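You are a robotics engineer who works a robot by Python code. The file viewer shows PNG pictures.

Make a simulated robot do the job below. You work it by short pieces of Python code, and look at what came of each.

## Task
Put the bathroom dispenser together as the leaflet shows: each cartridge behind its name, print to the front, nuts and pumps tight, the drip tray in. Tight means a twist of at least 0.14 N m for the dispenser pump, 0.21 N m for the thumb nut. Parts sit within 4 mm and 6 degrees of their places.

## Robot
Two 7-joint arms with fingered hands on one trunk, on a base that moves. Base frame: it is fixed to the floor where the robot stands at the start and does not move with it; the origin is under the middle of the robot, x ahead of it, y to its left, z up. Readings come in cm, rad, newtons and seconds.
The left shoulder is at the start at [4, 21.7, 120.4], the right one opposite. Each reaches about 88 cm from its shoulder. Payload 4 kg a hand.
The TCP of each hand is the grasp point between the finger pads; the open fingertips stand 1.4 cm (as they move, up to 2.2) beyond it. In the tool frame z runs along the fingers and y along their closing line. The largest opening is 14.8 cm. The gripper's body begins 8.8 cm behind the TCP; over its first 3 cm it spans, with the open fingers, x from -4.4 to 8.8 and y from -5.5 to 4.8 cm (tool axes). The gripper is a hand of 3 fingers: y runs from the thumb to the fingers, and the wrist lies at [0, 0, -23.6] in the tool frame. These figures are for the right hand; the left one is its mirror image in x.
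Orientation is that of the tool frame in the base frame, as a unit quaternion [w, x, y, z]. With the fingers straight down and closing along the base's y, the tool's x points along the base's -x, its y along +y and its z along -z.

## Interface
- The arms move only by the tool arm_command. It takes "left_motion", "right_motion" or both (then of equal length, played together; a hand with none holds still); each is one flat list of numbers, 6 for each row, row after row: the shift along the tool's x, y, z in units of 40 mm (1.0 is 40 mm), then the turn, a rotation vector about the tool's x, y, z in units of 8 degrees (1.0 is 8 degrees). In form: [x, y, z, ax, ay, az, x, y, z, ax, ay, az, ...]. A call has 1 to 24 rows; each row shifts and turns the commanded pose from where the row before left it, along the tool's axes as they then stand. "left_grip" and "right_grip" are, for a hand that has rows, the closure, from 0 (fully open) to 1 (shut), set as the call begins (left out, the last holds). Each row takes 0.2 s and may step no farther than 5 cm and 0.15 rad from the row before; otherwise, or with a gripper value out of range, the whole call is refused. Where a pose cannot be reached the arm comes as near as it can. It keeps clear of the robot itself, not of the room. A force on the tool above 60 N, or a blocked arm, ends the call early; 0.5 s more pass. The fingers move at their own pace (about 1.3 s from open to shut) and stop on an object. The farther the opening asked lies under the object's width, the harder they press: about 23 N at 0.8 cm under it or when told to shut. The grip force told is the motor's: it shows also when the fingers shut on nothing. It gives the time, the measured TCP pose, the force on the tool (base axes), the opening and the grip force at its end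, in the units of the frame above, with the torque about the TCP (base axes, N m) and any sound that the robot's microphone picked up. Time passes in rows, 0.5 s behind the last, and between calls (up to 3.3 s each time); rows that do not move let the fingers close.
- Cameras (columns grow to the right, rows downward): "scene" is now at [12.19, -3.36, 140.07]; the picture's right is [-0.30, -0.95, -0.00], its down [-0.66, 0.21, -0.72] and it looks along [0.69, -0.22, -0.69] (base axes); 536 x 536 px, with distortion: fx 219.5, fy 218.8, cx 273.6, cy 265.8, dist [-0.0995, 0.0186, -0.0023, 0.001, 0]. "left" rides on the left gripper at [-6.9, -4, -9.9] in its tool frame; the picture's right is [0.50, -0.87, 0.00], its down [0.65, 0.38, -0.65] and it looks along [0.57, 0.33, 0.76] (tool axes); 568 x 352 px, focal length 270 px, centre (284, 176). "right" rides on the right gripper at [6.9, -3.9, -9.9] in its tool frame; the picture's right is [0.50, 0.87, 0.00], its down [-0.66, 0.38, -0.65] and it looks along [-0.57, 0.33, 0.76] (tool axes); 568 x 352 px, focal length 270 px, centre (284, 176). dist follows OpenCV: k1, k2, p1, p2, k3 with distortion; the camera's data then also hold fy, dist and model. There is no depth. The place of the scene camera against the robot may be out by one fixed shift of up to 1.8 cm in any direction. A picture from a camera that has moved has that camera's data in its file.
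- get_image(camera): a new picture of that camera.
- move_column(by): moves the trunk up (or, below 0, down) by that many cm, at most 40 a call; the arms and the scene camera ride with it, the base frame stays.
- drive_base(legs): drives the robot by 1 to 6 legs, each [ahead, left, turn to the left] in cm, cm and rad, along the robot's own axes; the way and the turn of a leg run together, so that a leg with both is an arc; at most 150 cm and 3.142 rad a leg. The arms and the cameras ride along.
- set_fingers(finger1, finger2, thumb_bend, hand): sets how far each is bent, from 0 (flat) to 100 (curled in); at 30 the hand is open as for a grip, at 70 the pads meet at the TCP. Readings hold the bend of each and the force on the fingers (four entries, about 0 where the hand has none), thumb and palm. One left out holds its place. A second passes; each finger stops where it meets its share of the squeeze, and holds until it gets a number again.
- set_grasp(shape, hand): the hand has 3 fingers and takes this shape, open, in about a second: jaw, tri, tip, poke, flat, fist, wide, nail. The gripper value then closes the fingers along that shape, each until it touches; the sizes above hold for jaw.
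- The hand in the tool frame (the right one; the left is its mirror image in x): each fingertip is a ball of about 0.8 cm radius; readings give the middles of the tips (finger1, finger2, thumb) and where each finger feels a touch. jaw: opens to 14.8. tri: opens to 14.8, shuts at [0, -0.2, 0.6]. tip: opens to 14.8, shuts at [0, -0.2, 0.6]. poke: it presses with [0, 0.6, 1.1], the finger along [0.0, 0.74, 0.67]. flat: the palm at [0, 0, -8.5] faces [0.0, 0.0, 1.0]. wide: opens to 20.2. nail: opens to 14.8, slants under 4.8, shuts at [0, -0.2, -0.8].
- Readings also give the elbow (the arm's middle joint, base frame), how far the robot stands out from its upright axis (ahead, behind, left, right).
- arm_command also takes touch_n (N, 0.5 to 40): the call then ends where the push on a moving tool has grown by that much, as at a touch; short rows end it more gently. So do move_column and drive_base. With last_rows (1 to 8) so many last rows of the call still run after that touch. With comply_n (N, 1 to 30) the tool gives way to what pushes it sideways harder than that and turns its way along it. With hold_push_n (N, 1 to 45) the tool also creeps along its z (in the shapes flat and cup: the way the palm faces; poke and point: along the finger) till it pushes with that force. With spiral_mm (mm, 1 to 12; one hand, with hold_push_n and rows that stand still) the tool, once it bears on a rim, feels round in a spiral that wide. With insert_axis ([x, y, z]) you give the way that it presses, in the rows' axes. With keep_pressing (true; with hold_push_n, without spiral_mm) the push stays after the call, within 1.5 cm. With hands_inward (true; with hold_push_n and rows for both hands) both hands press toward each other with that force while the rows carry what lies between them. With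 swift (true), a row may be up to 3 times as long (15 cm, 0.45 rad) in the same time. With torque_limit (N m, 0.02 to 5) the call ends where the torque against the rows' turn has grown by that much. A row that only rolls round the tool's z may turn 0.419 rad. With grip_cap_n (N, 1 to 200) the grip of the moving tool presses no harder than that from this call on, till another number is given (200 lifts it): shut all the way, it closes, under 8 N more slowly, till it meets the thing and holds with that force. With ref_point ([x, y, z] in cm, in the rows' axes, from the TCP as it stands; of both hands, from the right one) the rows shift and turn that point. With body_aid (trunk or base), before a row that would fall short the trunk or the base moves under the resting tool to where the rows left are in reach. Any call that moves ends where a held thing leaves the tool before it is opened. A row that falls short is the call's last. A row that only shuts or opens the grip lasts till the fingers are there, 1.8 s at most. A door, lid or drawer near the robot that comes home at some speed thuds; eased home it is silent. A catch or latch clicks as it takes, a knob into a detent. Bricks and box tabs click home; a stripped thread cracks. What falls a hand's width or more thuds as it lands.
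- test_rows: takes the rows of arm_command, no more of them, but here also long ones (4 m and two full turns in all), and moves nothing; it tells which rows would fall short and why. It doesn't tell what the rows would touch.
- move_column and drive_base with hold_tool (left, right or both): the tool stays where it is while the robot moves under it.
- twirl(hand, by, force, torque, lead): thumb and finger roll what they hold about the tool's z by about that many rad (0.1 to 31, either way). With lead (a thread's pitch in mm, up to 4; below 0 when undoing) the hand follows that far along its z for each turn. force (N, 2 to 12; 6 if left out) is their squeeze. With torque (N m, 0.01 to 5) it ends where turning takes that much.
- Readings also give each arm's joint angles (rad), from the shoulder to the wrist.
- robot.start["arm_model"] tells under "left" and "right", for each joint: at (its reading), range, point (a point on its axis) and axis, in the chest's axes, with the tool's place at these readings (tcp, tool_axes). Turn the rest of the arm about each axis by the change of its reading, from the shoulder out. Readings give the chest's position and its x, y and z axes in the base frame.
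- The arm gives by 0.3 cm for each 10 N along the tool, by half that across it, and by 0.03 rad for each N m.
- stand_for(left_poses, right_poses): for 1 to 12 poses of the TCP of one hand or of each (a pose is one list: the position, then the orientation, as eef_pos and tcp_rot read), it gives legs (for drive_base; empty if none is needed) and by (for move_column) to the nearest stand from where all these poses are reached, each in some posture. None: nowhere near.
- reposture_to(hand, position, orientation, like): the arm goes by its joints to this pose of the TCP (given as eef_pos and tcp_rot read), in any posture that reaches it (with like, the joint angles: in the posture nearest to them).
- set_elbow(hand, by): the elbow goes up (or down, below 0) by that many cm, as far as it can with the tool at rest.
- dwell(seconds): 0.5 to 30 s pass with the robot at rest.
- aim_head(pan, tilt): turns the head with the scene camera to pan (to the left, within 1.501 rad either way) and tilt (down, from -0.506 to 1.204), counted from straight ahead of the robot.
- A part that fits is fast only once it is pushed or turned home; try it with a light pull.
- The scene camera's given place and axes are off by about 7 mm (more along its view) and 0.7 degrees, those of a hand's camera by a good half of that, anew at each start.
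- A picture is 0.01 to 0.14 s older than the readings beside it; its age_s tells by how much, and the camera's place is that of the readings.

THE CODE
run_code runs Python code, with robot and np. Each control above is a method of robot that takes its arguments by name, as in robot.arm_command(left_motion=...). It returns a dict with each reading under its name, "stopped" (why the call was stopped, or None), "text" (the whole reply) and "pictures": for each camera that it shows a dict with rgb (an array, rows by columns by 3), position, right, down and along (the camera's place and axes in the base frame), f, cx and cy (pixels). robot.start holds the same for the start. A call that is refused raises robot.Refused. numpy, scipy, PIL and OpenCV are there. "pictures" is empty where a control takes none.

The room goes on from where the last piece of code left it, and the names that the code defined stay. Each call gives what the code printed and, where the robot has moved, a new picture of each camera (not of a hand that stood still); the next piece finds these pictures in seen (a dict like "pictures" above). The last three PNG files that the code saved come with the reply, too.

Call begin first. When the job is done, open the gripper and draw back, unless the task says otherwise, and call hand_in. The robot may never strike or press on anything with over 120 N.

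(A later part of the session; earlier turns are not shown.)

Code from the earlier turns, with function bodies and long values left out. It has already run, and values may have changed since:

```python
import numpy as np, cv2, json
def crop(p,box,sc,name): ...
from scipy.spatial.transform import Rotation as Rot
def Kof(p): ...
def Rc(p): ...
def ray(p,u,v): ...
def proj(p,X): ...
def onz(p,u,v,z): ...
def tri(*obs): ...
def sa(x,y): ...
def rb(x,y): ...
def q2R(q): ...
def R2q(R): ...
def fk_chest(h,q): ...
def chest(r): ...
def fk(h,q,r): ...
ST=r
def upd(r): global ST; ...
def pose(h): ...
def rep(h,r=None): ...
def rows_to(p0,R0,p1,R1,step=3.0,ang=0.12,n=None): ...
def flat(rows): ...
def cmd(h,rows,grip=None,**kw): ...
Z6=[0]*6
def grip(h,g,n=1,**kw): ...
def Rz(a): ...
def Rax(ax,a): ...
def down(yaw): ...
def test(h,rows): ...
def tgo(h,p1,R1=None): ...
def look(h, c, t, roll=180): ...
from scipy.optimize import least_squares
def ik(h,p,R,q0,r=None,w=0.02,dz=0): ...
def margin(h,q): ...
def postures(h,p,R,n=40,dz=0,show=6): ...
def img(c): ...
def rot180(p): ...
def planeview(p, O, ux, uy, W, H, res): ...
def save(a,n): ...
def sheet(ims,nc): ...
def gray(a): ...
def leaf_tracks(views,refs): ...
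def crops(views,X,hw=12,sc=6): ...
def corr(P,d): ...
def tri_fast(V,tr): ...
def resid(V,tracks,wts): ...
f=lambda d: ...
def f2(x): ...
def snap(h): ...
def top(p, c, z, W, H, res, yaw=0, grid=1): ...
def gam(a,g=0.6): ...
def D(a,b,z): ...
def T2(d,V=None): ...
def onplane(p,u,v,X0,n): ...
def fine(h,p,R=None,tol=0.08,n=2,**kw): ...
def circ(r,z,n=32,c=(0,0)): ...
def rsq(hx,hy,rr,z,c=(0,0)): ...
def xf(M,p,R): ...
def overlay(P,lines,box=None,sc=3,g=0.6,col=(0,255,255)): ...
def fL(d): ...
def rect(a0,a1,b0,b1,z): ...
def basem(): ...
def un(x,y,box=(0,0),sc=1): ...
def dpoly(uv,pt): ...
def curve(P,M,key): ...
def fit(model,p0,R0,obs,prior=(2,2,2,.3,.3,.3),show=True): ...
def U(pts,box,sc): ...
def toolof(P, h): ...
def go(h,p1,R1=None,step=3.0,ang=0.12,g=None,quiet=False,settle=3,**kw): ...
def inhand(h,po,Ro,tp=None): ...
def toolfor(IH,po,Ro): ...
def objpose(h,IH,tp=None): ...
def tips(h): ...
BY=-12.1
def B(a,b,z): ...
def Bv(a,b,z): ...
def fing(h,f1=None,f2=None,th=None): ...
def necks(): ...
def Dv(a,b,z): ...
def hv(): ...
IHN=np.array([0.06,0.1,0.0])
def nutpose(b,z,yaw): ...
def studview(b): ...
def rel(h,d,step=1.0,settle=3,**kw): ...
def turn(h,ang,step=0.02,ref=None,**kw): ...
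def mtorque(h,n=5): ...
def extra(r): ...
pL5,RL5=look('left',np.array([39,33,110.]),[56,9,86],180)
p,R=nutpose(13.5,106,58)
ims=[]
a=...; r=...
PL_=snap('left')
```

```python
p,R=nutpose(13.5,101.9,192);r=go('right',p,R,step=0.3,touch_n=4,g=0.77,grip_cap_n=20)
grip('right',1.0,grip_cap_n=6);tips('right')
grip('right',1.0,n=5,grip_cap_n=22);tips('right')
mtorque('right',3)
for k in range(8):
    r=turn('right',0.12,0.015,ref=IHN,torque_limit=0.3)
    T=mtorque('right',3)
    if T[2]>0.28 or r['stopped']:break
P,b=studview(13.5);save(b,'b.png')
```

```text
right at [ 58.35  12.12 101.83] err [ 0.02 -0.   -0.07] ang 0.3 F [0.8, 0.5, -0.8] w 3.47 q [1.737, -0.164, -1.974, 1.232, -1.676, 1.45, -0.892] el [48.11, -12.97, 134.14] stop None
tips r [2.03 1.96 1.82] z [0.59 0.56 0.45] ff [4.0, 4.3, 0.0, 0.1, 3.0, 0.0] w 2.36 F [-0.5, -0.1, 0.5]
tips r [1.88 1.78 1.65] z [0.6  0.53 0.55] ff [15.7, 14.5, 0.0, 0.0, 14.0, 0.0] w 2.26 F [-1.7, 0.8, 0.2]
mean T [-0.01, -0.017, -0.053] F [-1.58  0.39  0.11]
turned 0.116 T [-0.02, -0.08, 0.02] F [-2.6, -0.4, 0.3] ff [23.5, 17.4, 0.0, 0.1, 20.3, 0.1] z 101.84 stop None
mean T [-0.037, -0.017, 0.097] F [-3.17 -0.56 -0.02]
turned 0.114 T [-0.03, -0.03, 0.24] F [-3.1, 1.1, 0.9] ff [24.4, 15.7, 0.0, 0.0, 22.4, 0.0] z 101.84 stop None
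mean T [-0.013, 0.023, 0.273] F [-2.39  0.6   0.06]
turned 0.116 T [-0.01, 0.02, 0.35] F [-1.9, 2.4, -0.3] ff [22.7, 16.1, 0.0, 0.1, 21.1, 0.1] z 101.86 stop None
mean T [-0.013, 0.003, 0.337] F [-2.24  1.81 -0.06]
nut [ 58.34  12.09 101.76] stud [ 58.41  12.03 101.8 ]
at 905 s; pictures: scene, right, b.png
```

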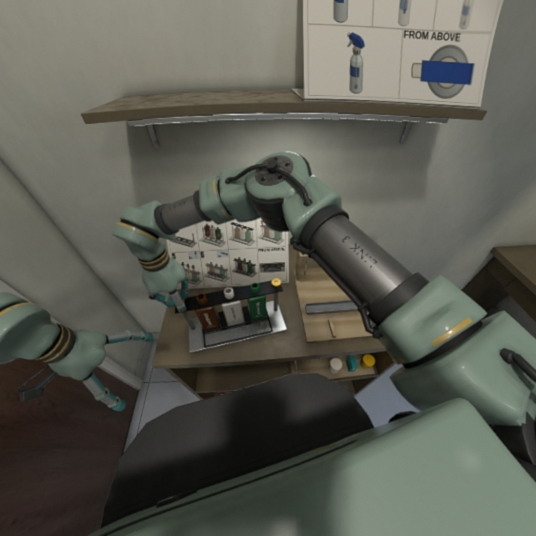

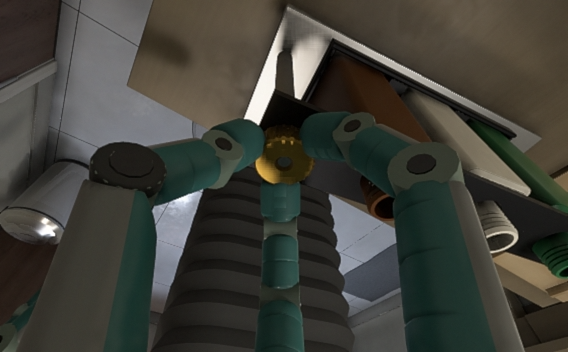

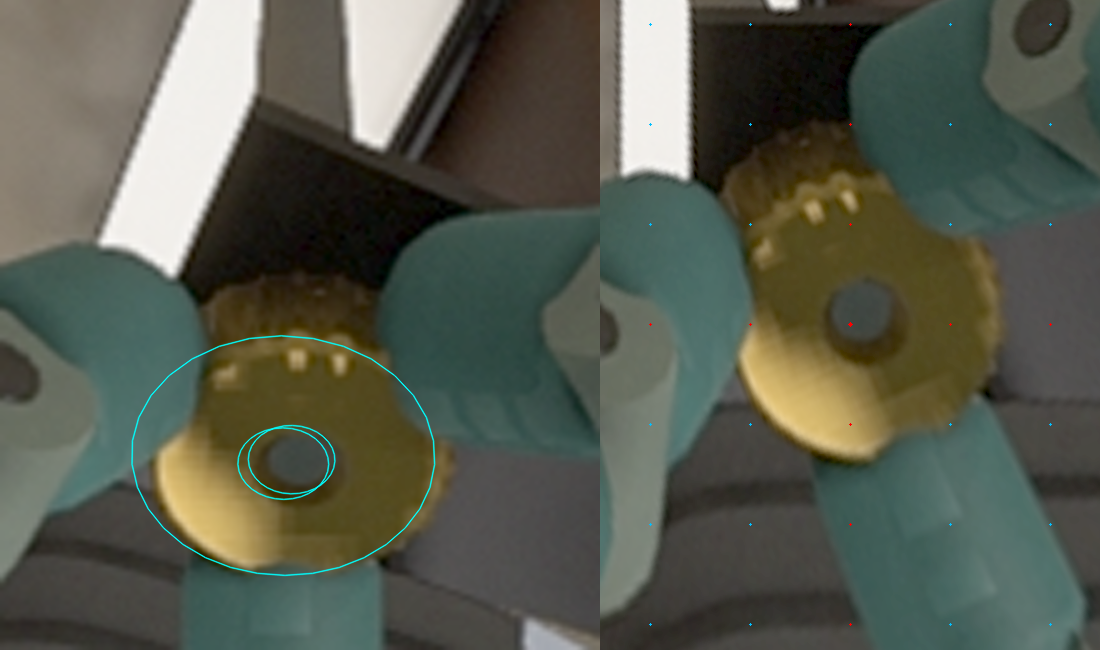

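```python
grip('right',0.75)
r=rel('right',[0,0,7],step=1.5)
r=go('right',[56,-10,109],down(100),quiet=True)
r=go('right',[60,-31,108],down(-20),quiet=True,g=0.3)
VR=[snap('right')]
r=go('right',[66,-33,108],down(40),step=1.5,quiet=True,touch_n=6);VR.append(snap('right'))
r=go('right',[67,-30,108],down(-25),step=1.5,quiet=True,touch_n=6);VR.append(snap('right'))
# pump frame: origin at the collar's centre, z up the axis, spout along +x
PUMP=[circ(1.55,.92),circ(1.55,-.92),circ(1.1,3.8),circ(1.1,2.4),np.array([[1.1,0,3.1],[3.3,0,3.0],[3.85,0,2.4]]),np.array([[0,0,-.9],[0,0,-12.85]]),circ(.62,-2.9),circ(.25,-12.85)]
C0=np.array([69.3,-30.05,100.67])
ims=[]
for v in VR:
    u=proj(v,C0+[0,0,1.5])[0].astype(int);ims.append(overlay(v,xf(PUMP,C0,Rz(150)),(u[0]-50,max(0,u[1]-80),u[0]+50,max(0,u[1]-80)+130),4))
save(np.hstack(ims),'a.png')
save(np.hstack([gam(top(v,C0,103.7,10,10,40),.6) for v in VR]),'b.png')
```

```text
right at [ 58.32  12.23 108.82] moved [-0.06  0.1   6.92] F [0.4, 0.0, 0.0] T [0.02, 0.01, -0.01] stop None
at 922 s; pictures: scene, right, a.png, b.png
```

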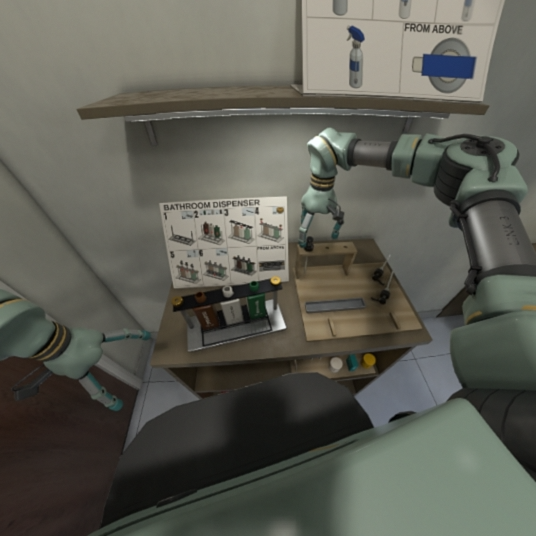

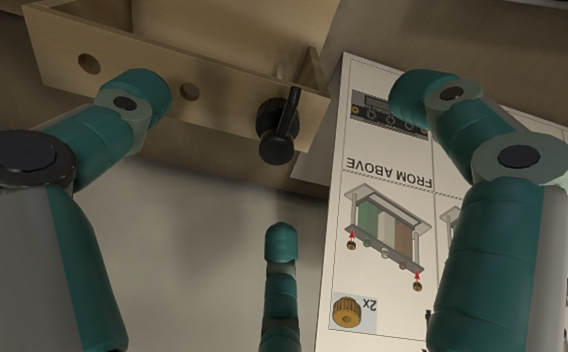

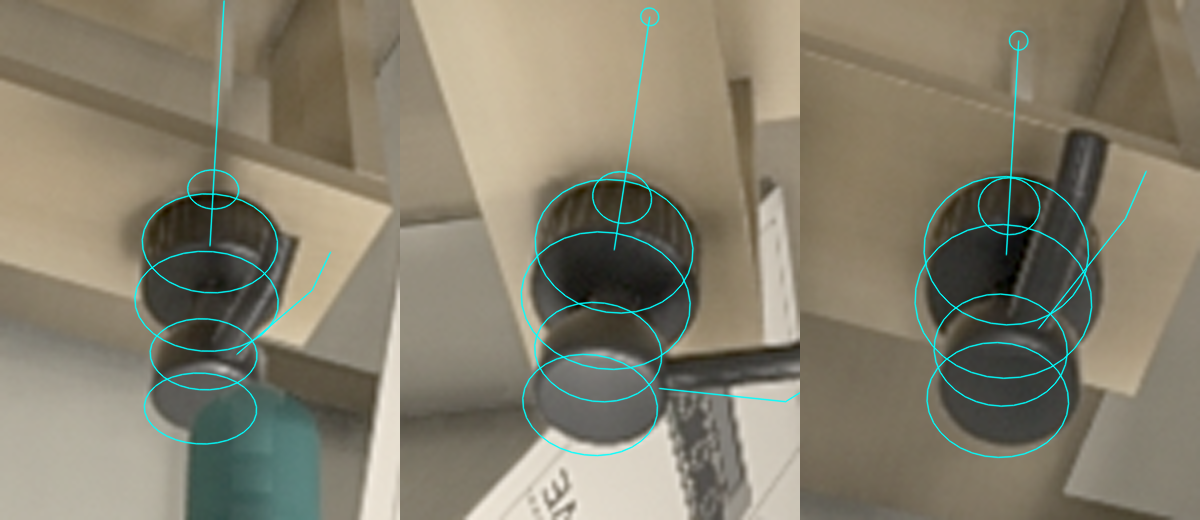

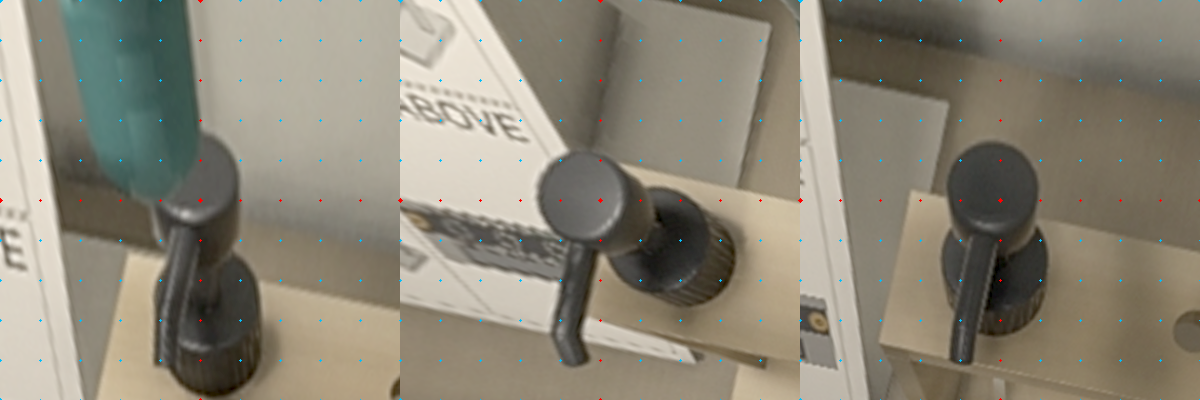

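```python
PUMP=[circ(1.55,.9),circ(1.55,-.9),circ(1.1,3.7),circ(1.1,2.35),np.array([[1.1,0,3.05],[3.35,0,2.95],[3.9,0,2.35]]),np.array([[0,0,-.9],[0,0,-12.85]]),circ(.62,-2.9),circ(.25,-12.85)]
C0=np.array([69.2,-29.93,100.62])
R=down(78);pC=C0-R@IHN
r=go('right',[pC[0],pC[1],107.5],R,step=1,g=0.69,grip_cap_n=20,touch_n=6)
r=go('right',[pC[0],pC[1],103],R,step=0.7,touch_n=3)
P=snap('right');a=overlay(P,xf(PUMP,C0,Rz(168)),(200,60,380,260),3)
r=go('right',[pC[0],pC[1],101.3],R,step=0.4,touch_n=3)
if not r['stopped']:
    grip('right',1.0,grip_cap_n=5);tips('right')
    grip('right',1.0,n=4,grip_cap_n=14);tips('right');print(ST.get('right_touch'))
    G0=snap('right');IHP=inhand('right',C0,Rz(168),toolof(G0,'right'));print(IHP[0])
    r=rel('right',[0,0,4.5],step=0.5,touch_n=4);tips('right')
    G1=snap('right')
    save(np.hstack([a,overlay(G1,xf(PUMP,*objpose('right',IHP,toolof(G1,'right'))),(200,60,380,260),3)]),'a.png')
```

```text
right at [ 69.21 -30.05 107.47] err [-0.1  -0.16 -0.03] ang 0.4 F [-0.6, -0.5, -0.1] w 4.61 q [1.855, 0.616, -2.056, 1.206, -1.721, 1.634, 0.216] el [43.35, -40.37, 135.93] stop None
right at [ 69.32 -29.79 103.05] err [0.01 0.1  0.05] ang 0.6 F [1.1, -0.5, -0.2] w 4.61 q [1.77, 0.62, -2.042, 1.216, -1.742, 1.541, 0.267] el [43.62, -40.54, 133.32] stop None
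right at [ 69.4  -29.95 101.25] err [ 0.09 -0.06 -0.05] ang 0.0 F [0.2, -0.9, 0.3] w 4.61 q [1.737, 0.618, -2.039, 1.204, -1.747, 1.513, 0.284] el [43.77, -40.63, 132.24] stop None
tips r [2.23 2.23 1.96] z [0.57 0.49 0.62] ff [3.8, 2.5, 0.1, 0.1, 3.8, 0.0] w 2.73 F [0.5, -0.1, 0.3]
tips r [2.08 2.23 1.96] z [0.58 0.49 0.62] ff [9.9, 7.9, 0.0, 0.0, 9.6, 0.0] w 2.66 F [0.2, -1.3, 0.8]
[[1.38, 0.72, 0.61], [-1.34, 0.84, 0.45], [-0.11, -1.33, 0.59]]
[0.09 0.34 0.69]
right at [ 69.22 -29.97 105.69] moved [-0.17  0.    4.45] F [-0.2, 0.8, 0.6] T [0.0, -0.02, 0.01] stop None
tips r [2.2  2.23 1.92] z [0.6  0.49 0.69] ff [10.2, 8.2, 0.0, 0.0, 9.4, 0.0] w 2.66 F [-0.2, 0.8, 0.6]
at 936 s; pictures: scene, right, a.png
```

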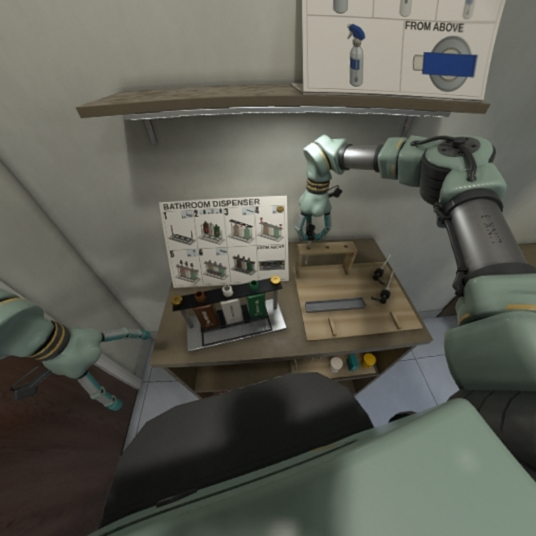

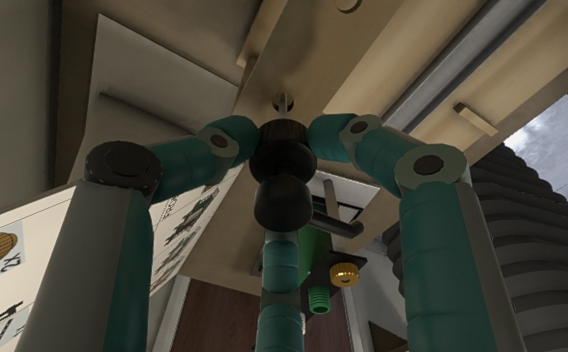

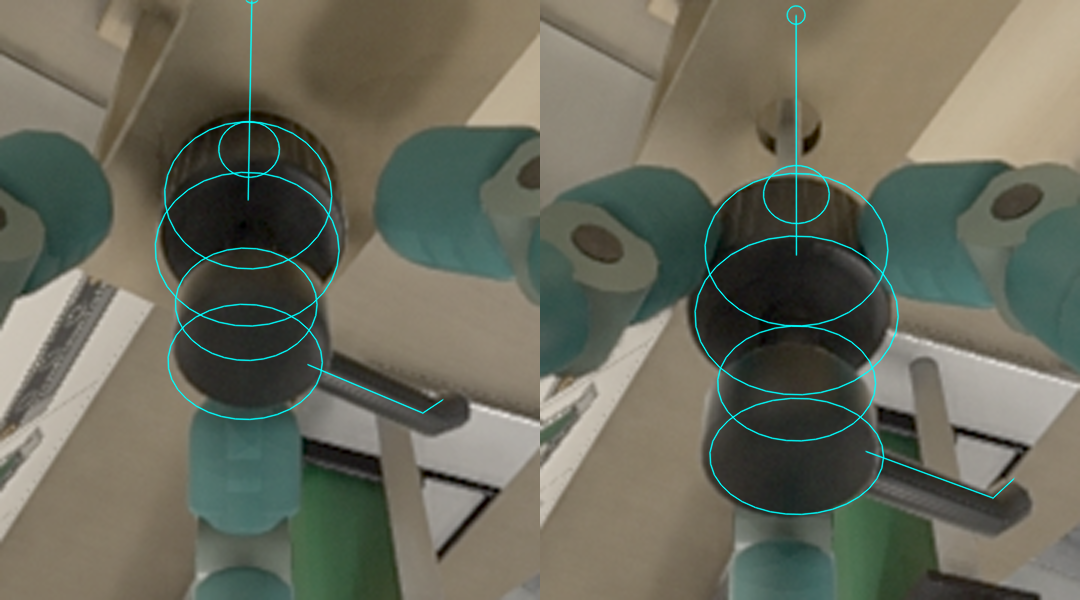

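```python
IHP=(np.array([0.04,0.22,0.62]),down(78).T@Rz(166))
r=rel('right',[0,0,0.7],step=0.5,touch_n=4)
p0,R0_=pose('right');c0=p0+R0_@IHP[0];piv=np.array([c0[0],c0[1],99.4])
axr=Rz(BY)@np.array([0,-1.,0])   # top goes to the front
def seq(h,poses,settle=2,**kw):
    p,R=pose(h);rows=[]
    for p1,R1 in poses: rows+=rows_to(p,R,np.array(p1,float),R1,step=4.5,ang=0.14);p,R=np.array(p1,float),R1
    rows+=[Z6]*settle
    for i in range(0,len(rows),24):
        r=cmd(h,rows[i:i+24],**kw)
        if r['stopped']:break
    print(h,'at',pose(h)[0],'err',pose(h)[0]-p,'ang %.1f'%np.degrees(Rot.from_matrix(R@pose(h)[1].T).magnitude()),'F',r[h+'_force'],'T',r[h+'_ft_torque'],'q',r[h+'_joint angles'],'stop',r['stopped']);extra(r);return r
ps=[(piv+Rax(axr,a)@(p0-piv),Rax(axr,a)@R0_) for a in np.linspace(0,18,13)[1:]]
print(ps[-1][0]);tgo('right',ps[-1][0]-ps[-1][1][:,2]*8.5,ps[-1][1])
r=seq('right',ps,touch_n=3)
G1=snap('right');a=overlay(G1,xf(PUMP,*objpose('right',IHP,toolof(G1,'right'))),(200,40,380,260),3)
if not r['stopped']:
    r=rel('right',-pose('right')[1][:,2]*8.5,step=0.6,touch_n=3);tips('right')
G1=snap('right')
save(np.hstack([a,overlay(G1,xf(PUMP,*objpose('right',IHP,toolof(G1,'right'))),(200,40,380,260),3)]),'a.png')
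```

```text
right at [ 69.42 -29.98 106.59] moved [ 0.2  -0.01  0.9 ] F [0.2, 0.1, 0.1] T [-0.01, -0.02, 0.0] stop None
[ 67.24 -29.51 106.31]
every row is in reach
right fingertips at the last pose, as now bent (base frame): [[63.3, -30.5, 113.3], [64.1, -26.9, 113.5], [66.5, -29.4, 114.3]]
right at [ 67.28 -29.44 106.15] err [ 0.04  0.07 -0.16] ang 0.3 F [-0.3, -0.2, 0.9] T [-0.01, 0.02, 0.0] q [1.913, 0.791, -2.082, 1.716, -2.044, 1.34, 0.778] stop None
right at [ 64.55 -28.99 114.25] moved [-2.73  0.45  8.1 ] F [-0.2, -0.1, -0.4] T [-0.02, 0.02, 0.02] stop None
tips r [2.2  2.24 1.92] z [0.6  0.61 0.69] ff [10.7, 8.3, 0.0, 0.0, 9.6, 0.0] w 2.5 F [-0.2, -0.1, -0.4]
at 944 s; pictures: scene, right, a.png
```

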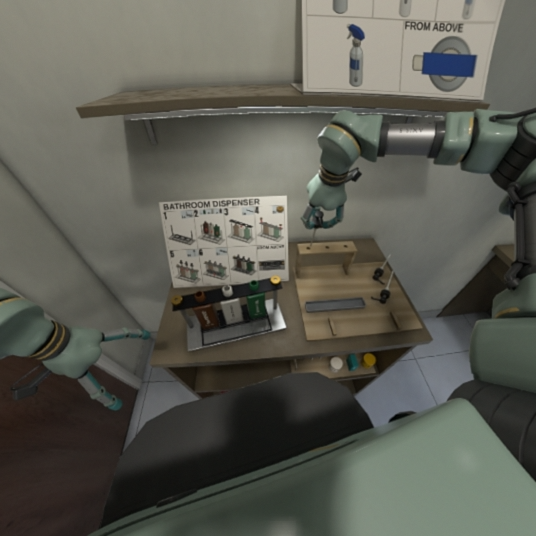

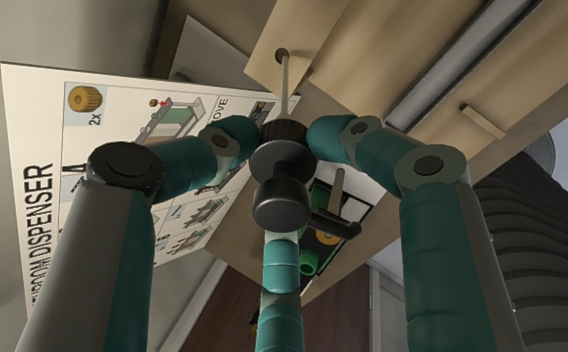

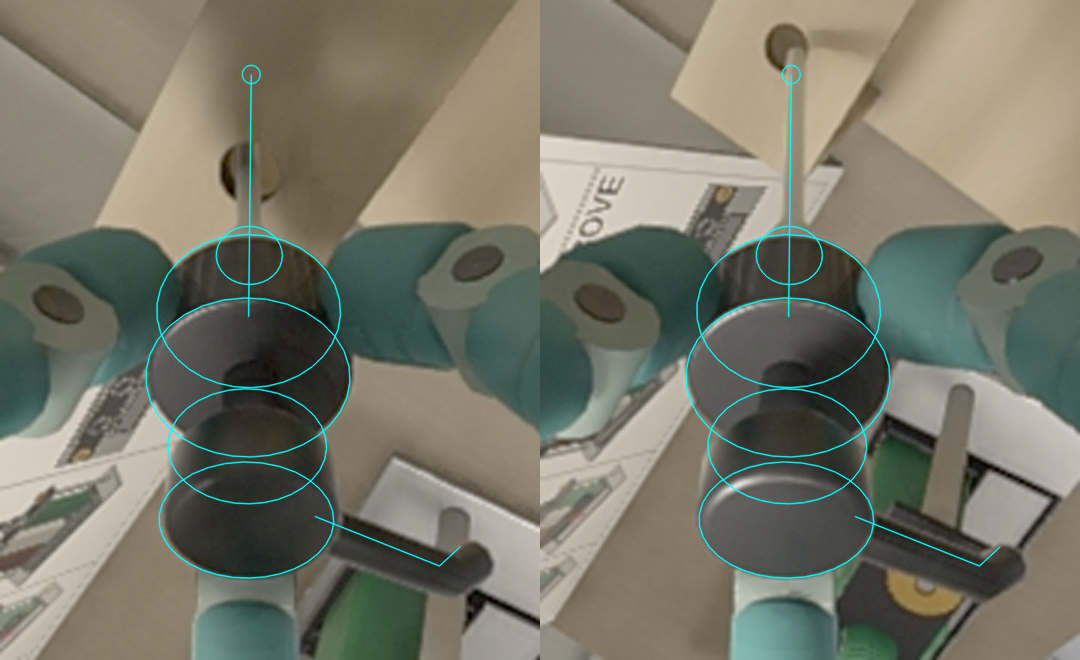

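```python
r=rel('right',-pose('right')[1][:,2]*2.0,step=0.6,touch_n=3)
r=rel('right',Bv(-11,0,2.5),step=1.5,touch_n=5)
r=go('right',[52,-26,119],down(88),quiet=True)
pL6,RL6=look('left',np.array([38,20,116.]),[58,2,98],180);print(pL6,RL6[:,2]);tgo('left',pL6,RL6)
r=go('right',D(0,0,118.5),down(90))
r=go('left',pL6,RL6)
PR_=snap('right');PL_=snap('left')
po,Ro=objpose('right',IHP,toolof(PR_,'right'))
save(overlay(PR_,xf(PUMP,po,Ro)+necks(),(200,20,380,260),4),'a.png');save(overlay(PL_,xf(PUMP,po,Ro)+necks(),(180,152,380,352),5),'b.png')
```

```text
right at [ 63.86 -28.87 116.28] moved [-0.69  0.12  2.03] F [0.3, -0.7, 0.2] T [-0.02, -0.04, 0.01] stop None
right at [ 53.31 -26.43 118.62] moved [-10.55   2.44   2.34] F [-0.1, 0.3, -0.2] T [-0.01, -0.01, -0.03] stop None
[ 45.56  13.24 108.59] [ 0.2  -0.18 -0.96]
every row is in reach
left fingertips at the last pose, as now bent (base frame): [[38.0, 10.4, 106.9], [51.5, 7.8, 110.2], [47.4, 21.0, 106.9]]
right at [ 58.05  -1.53 118.39] err [ 0.02 -0.07 -0.11] ang 0.2 F [-1.1, -0.1, 0.3] w 2.55 q [2.054, 0.218, -1.861, 1.546, -1.614, 1.705, 0.705] el [45.61, -26.91, 144.87] stop None
left at [ 45.52  13.24 108.66] err [-0.04  0.    0.07] ang 0.4 F [-0.2, 0.6, 0.5] w 14.78 q [1.306, 0.723, -1.114, 2.478, -2.459, 2.169, 2.272] el [41.61, 43.71, 122.38] stop None
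at 958 s; pictures: scene, right, left, a.png, b.png
```

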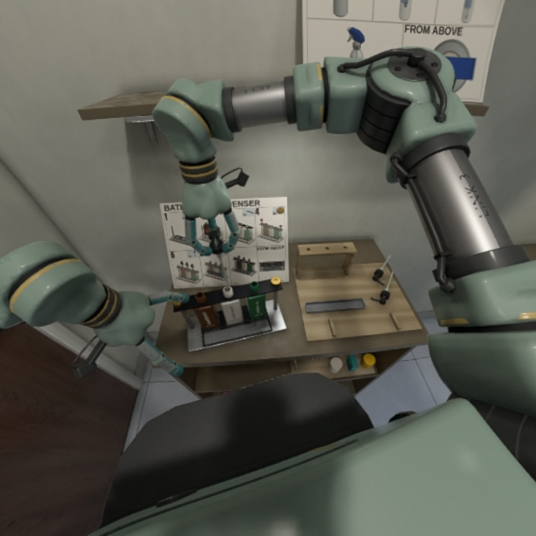

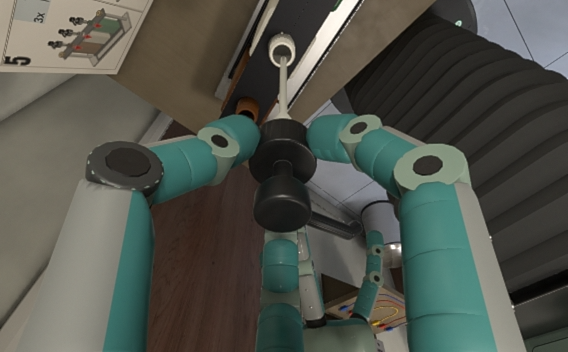

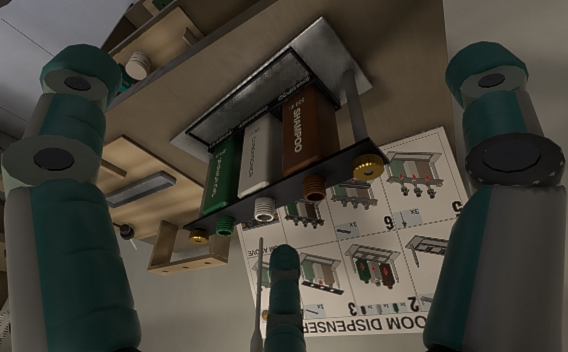

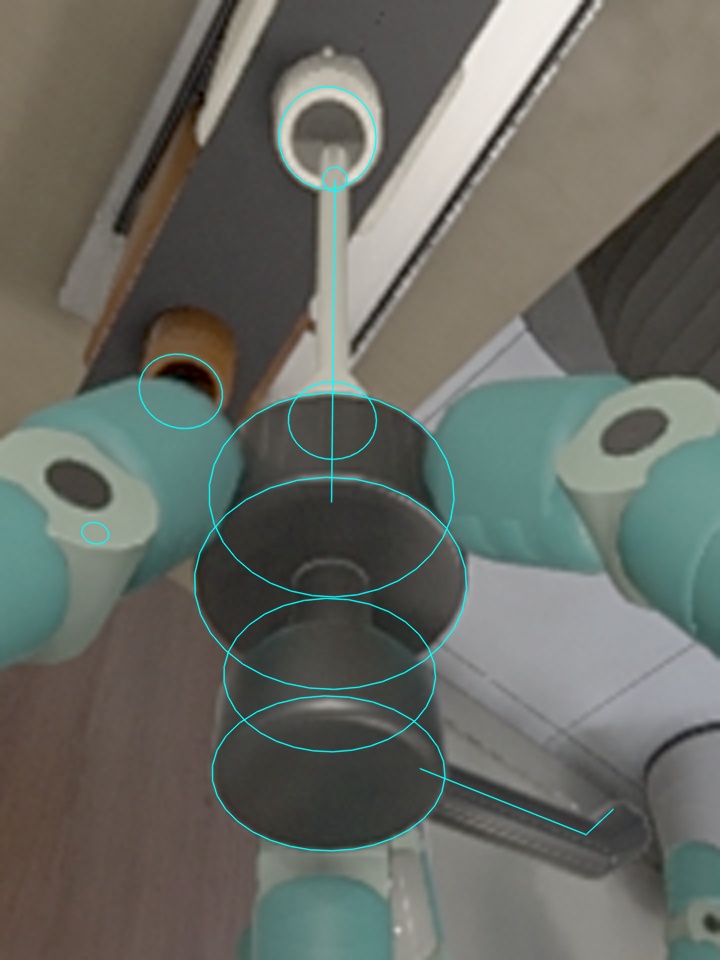

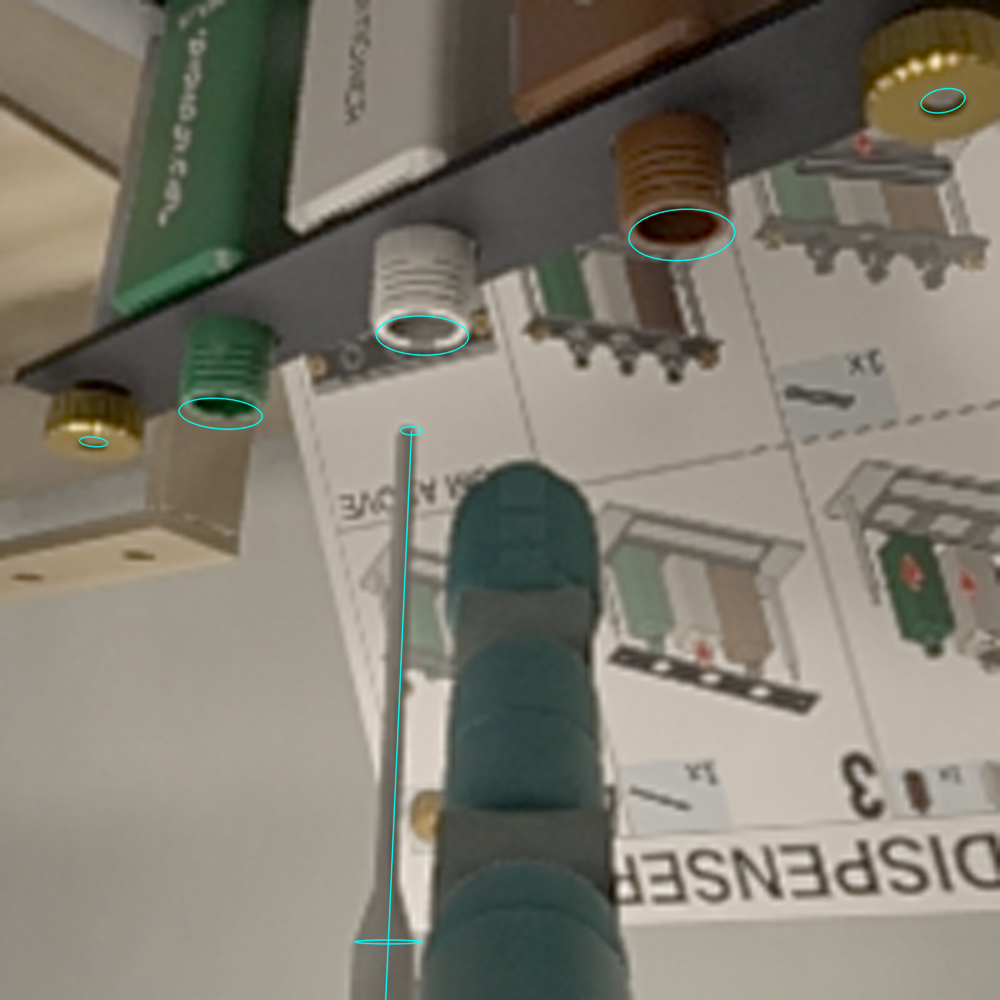

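```python
bR=(200,20);bL=(180,152)
print('tip',tri((PR_,*un(332,156,bR,4)),(PL_,*un(405,432,bL,5))),'neck',tri((PR_,*un(328,137,bR,4)),(PL_,*un(421,329,bL,5))),D(0,0,102.45))
PUMP+= [circ(.25,-4.0)]
def fitp(p0,R0,obs,pts,prior=(1,1,1,.2,.2,.2)):
    def f(x):
        R=Rot.from_rotvec(x[3:]).as_matrix()@R0;M=xf(PUMP,p0+x[:3],R);o=[]
        for P,key,pp in obs:
            uv=curve(P,M,key);o+=[dpoly(uv,pt) for pt in pp]
        for P,X,uv in pts: o+=list(2*(proj(P,p0+x[:3]+R@np.array(X,float))[0]-uv))
        return np.r_[o,x/np.array(prior)*0.5]
    so=least_squares(f,np.zeros(6),loss='soft_l1',x_scale=[1,1,1,.05,.05,.05])
    p=p0+so.x[:3];R=Rot.from_rotvec(so.x[3:]).as_matrix()@R0
    print('fit',p,'euler',Rot.from_matrix(R).as_euler('ZYX',degrees=True),'rms %.2f max %.1f'%(so.fun[:-6].std(),np.abs(so.fun[:-6]).max()));return p,R
obs=[(PR_,0,U([(195,585),(468,585),(330,478)],bR,4)),(PR_,1,U([(330,395)],bR,4)),(PR_,2,U([(213,775),(445,775),(330,850)],bR,4)),(PR_,4,U([(480,820),(570,848)],bR,4)),(PL_,5,U([(393,800),(398,620),(383,980)],bL,5))]
pts=[(PR_,[0,0,-12.85],un(332,156,bR,4)),(PL_,[0,0,-12.85],un(405,434,bL,5))]
po,Ro=fitp(po,Ro,obs,pts);print('tip',po+Ro@[0,0,-12.85])
IHP=inhand('right',po,Ro,toolof(PR_,'right'));print(IHP[0],IHP[1][:,2])
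save(overlay(PR_,xf(PUMP,po,Ro)+necks(),(200,20,380,260),3),'a.png')
```

```text
tip (array([ 58.05,  -1.85, 104.75]), array([0.05, 0.05])) neck (array([ 58.  ,  -1.46, 102.29]), array([0.01, 0.01])) [ 58.03  -1.46 102.45]
fit [ 57.8   -1.45 117.68] euler [168.74   1.52   1.55] rms 0.71 max 2.3
tip [ 58.06  -1.85 104.84]
[0.04 0.23 0.65] [-0.03  0.02 -1.  ]
at 958 s; pictures: a.png
```

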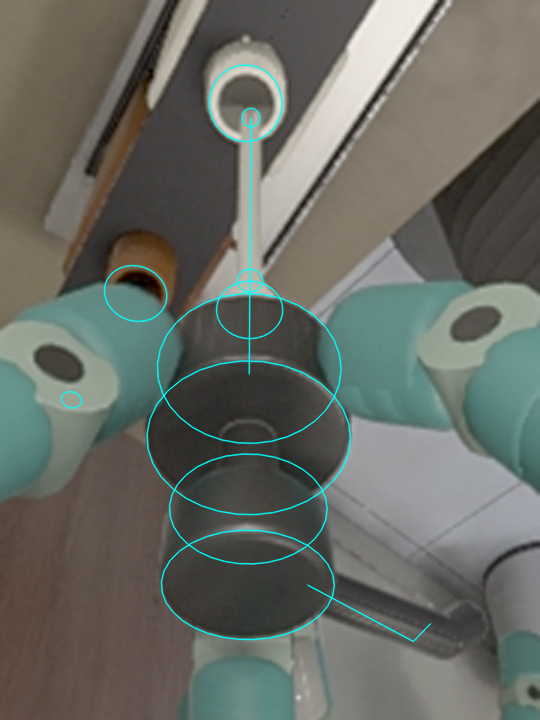

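```python
def fixyaw(IH,tp,hd):
    # set the spout's heading in the model while keeping its axis
    Ro=tp[1]@IH[1];cur=np.degrees(np.arctan2(Ro[1,0],Ro[0,0]));return IH[0],IH[1]@Rz(hd-cur)
IHP=fixyaw(IHP,toolof(PR_,'right'),178)
pL7,RL7=look('left',np.array([36.5,24,112.]),[58,4,92],180);print(pL7);r=go('left',pL7,RL7)
NK=D(0,0,102.4)
p,R=toolfor(IHP,NK+[0,0,13.5],Rz(178.4));r=go('right',p,R,step=0.6,touch_n=3)
p,R=toolfor(IHP,NK+[0,0,5.0],Rz(178.4));r=go('right',p,R,step=0.6,touch_n=3)
PR_=snap('right');PL_=snap('left')
po,Ro=objpose('right',IHP,toolof(PR_,'right'));print(po,NK)
save(overlay(PR_,xf(PUMP,po,Ro)+necks(),(200,60,380,260),4),'a.png');save(overlay(PL_,xf(PUMP,po,Ro)+necks(),(190,202,340,352),6),'b.png')
```

```text
[ 43.9   17.15 104.51]
left at [ 44.4   15.92 105.71] err [ 0.5  -1.23  1.2 ] ang 0.6 F [0.1, -0.1, 0.5] w 14.78 q [1.216, 0.822, -1.133, 2.524, -2.499, 2.108, 2.243] el [38.65, 46.66, 120.58] stop None
  > left hand out of reach, approached as far as the arm can: row 2 (row 2: joint 4 at its end (1 is at the shoulder); short by 1.8 cm and 0.0 rad)
right at [ 58.14  -1.48 116.3 ] err [-0.13 -0.05 -0.25] ang 0.3 F [0.6, 1.0, 0.5] w 2.51 q [2.009, 0.23, -1.859, 1.553, -1.614, 1.672, 0.71] el [45.87, -27.59, 143.48] stop None
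right at [ 58.14  -1.38 108.15] err [-0.13  0.05  0.1 ] ang 0.3 F [0.1, 0.4, -0.3] w 2.51 q [1.868, 0.23, -1.901, 1.607, -1.705, 1.536, 0.829] el [47.83, -27.08, 138.4] stop None
[ 57.89  -1.34 107.66] [ 58.03  -1.46 102.4 ]
at 965 s; pictures: scene, right, left, a.png, b.png
```

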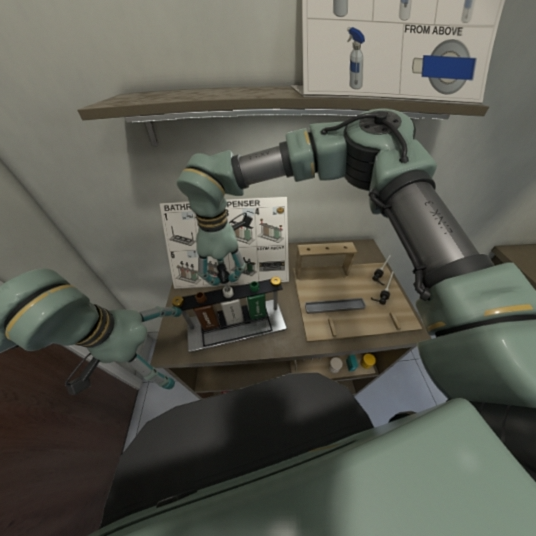

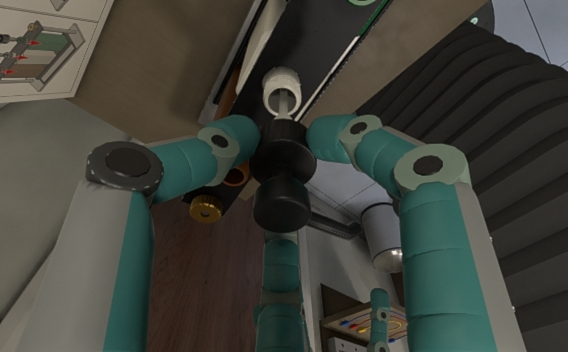

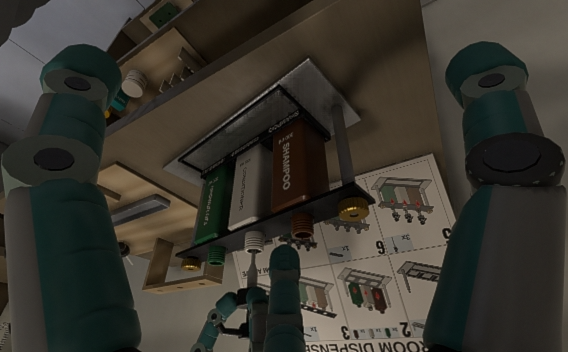

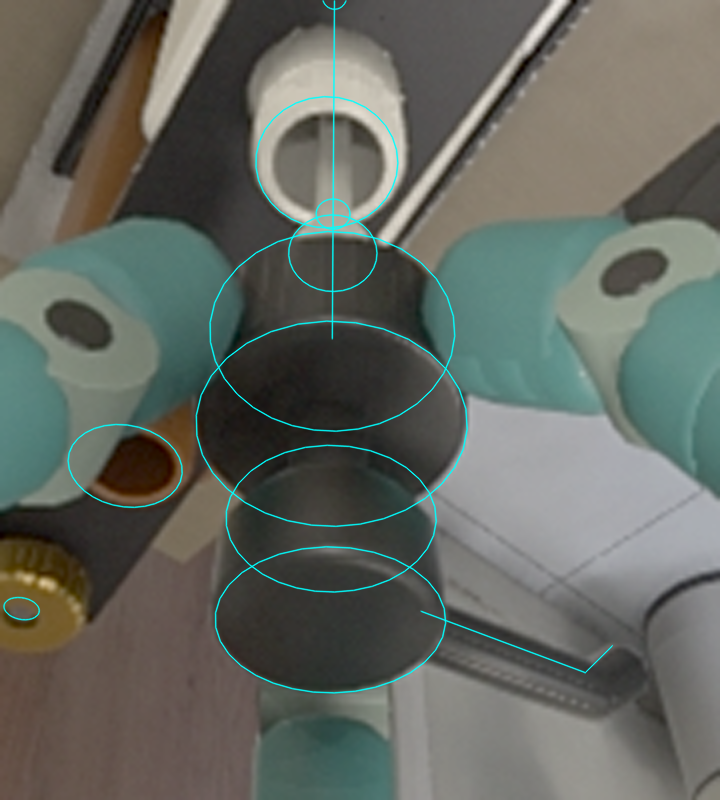

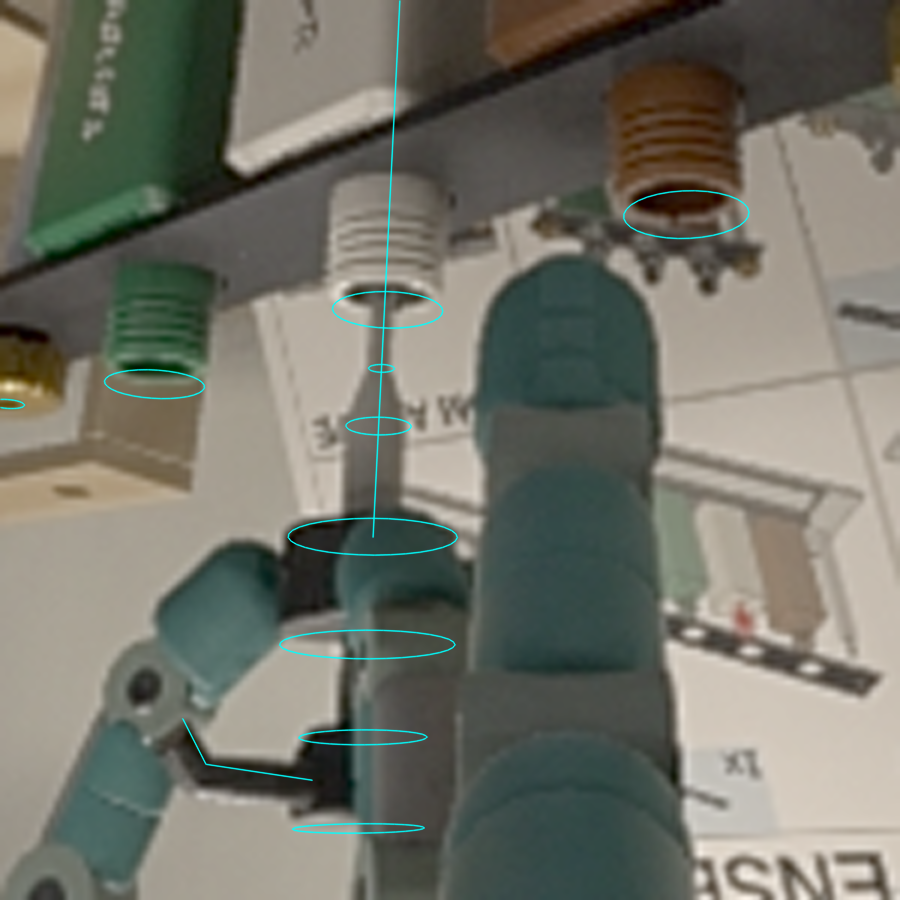

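```python
PUMP[2]=circ(1.1,3.55);PUMP[3]=circ(1.1,2.25);PUMP[4]=np.array([[1.1,0,3.15],[3.35,0,3.1],[3.95,0,2.5]])
r=rel('right',[0.15,-0.08,-1.5],step=0.4,touch_n=3)
r=rel('right',[0,0,-5],step=0.2,touch_n=3,settle=0);tips('right')
PR_=snap('right');PL_=snap('left')
po,Ro=objpose('right',IHP,toolof(PR_,'right'));print(po,NK)
save(overlay(PR_,xf(PUMP,po,Ro)+necks(),(200,60,380,260),4),'a.png');save(overlay(PL_,xf(PUMP,po,Ro)[:5],(190,202,340,332),6),'b.png')
```

```text
right at [ 58.32  -1.39 106.74] moved [ 0.18 -0.01 -1.41] F [-0.2, 0.3, 0.1] T [-0.01, -0.01, -0.01] stop None
right at [ 58.46  -1.6  103.8 ] moved [ 0.14 -0.21 -2.94] F [0.7, -0.4, 1.5] T [0.03, -0.01, -0.01] stop stopped in row 18 (right hand): the force on the tool changed by as much as was asked; the commanded pose now lies on the row's line, as far along as the tool got
  > stopped in row 18 (right hand): the force on the tool changed by as much as was asked; the commanded pose now lies on the row's line, as far along as the tool got
tips r [2.16 2.13 1.92] z [0.53 0.51 0.69] ff [11.9, 10.1, 0.0, 0.0, 12.4, 0.0] w 2.6 F [0.7, -0.4, 1.5]
[ 58.18  -1.53 103.13] [ 58.03  -1.46 102.4 ]
at 971 s; pictures: scene, right, a.png, b.png
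```

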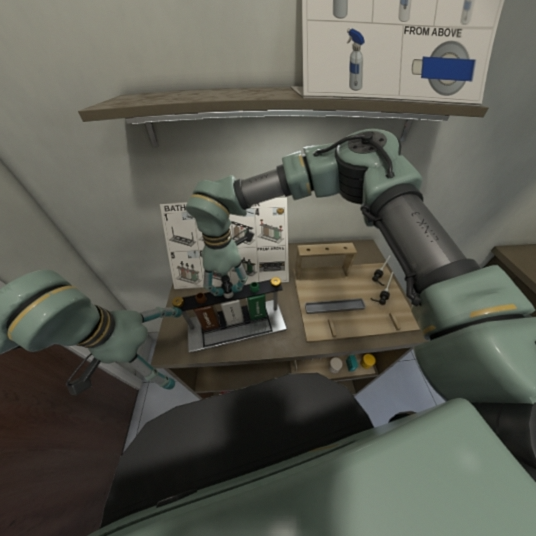

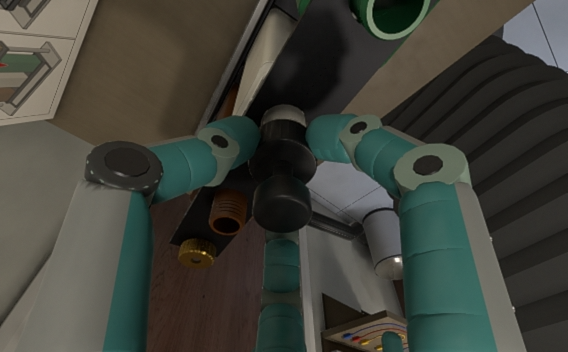

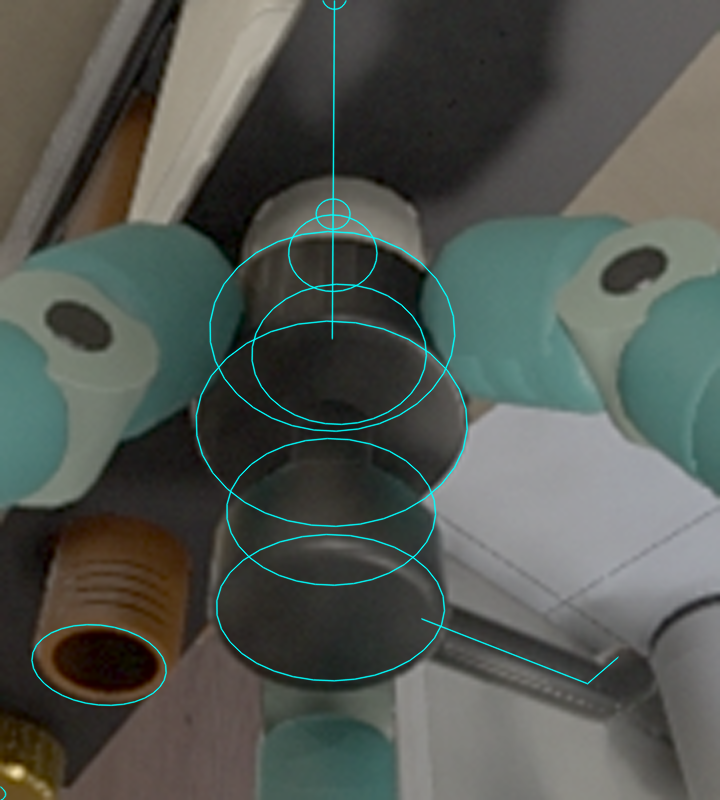

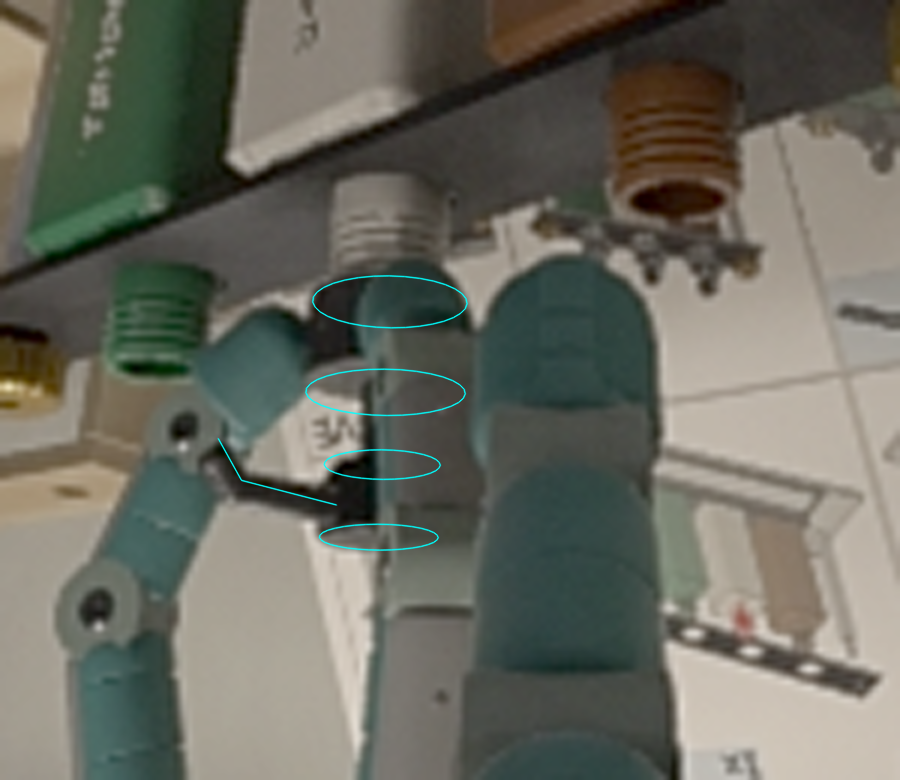

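```python
r=rel('right',[0,0,0.15],step=0.1,settle=1)
r=rel('right',[-0.13,0.07,0],step=0.1)
r=cmd('right',[Z6]*10,hold_push_n=4);rep('right');extra(r)
PR_=snap('right');po,Ro=objpose('right',IHP,toolof(PR_,'right'));print(po,NK)
r=cmd('right',[Z6]*4,hold_push_n=6,spiral_mm=2);rep('right');extra(r)
PR_=snap('right');PL_=snap('left')
po,Ro=objpose('right',IHP,toolof(PR_,'right'));print(po,NK)
save(overlay(PL_,xf(PUMP,po,Ro)[:5],(190,202,340,332),6),'b.png')
```

```text
right at [ 58.39  -1.53 103.78] moved [-0.07  0.07 -0.02] F [0.5, -0.1, -0.8] T [0.01, 0.01, -0.01] stop None
right at [ 58.14  -1.48 103.98] moved [-0.25  0.05  0.2 ] F [0.2, -0.7, 0.4] T [0.01, 0.0, 0.02] stop None
right t 975.3 pos [58.3, -1.27, 103.02] q [-0.001, 0.708, -0.706, -0.016] F [0.2, -1.4, 4.0] T [0.01, 0.02, 0.01] w 2.6 gf 14.2 ff [12.8, 11.6, 0.0, 0.0, 13.9, 0.0] stop: None
[ 57.96  -1.35 102.27] [ 58.03  -1.46 102.4 ]
right t 992.1 pos [58.13, -1.3, 102.91] q [-0.002, 0.708, -0.706, -0.017] F [-0.1, 0.2, 5.6] T [-0.02, -0.01, -0.01] w 2.67 gf 14.1 ff [13.9, 12.6, 0.0, 0.0, 15.9, 0.0] stop: None
  > the right tool went since the first touch: [-0.02, 0.01, -0.14]
[ 58.    -1.36 102.29] [ 58.03  -1.46 102.4 ]
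at 992 s; pictures: scene, right, b.png
```

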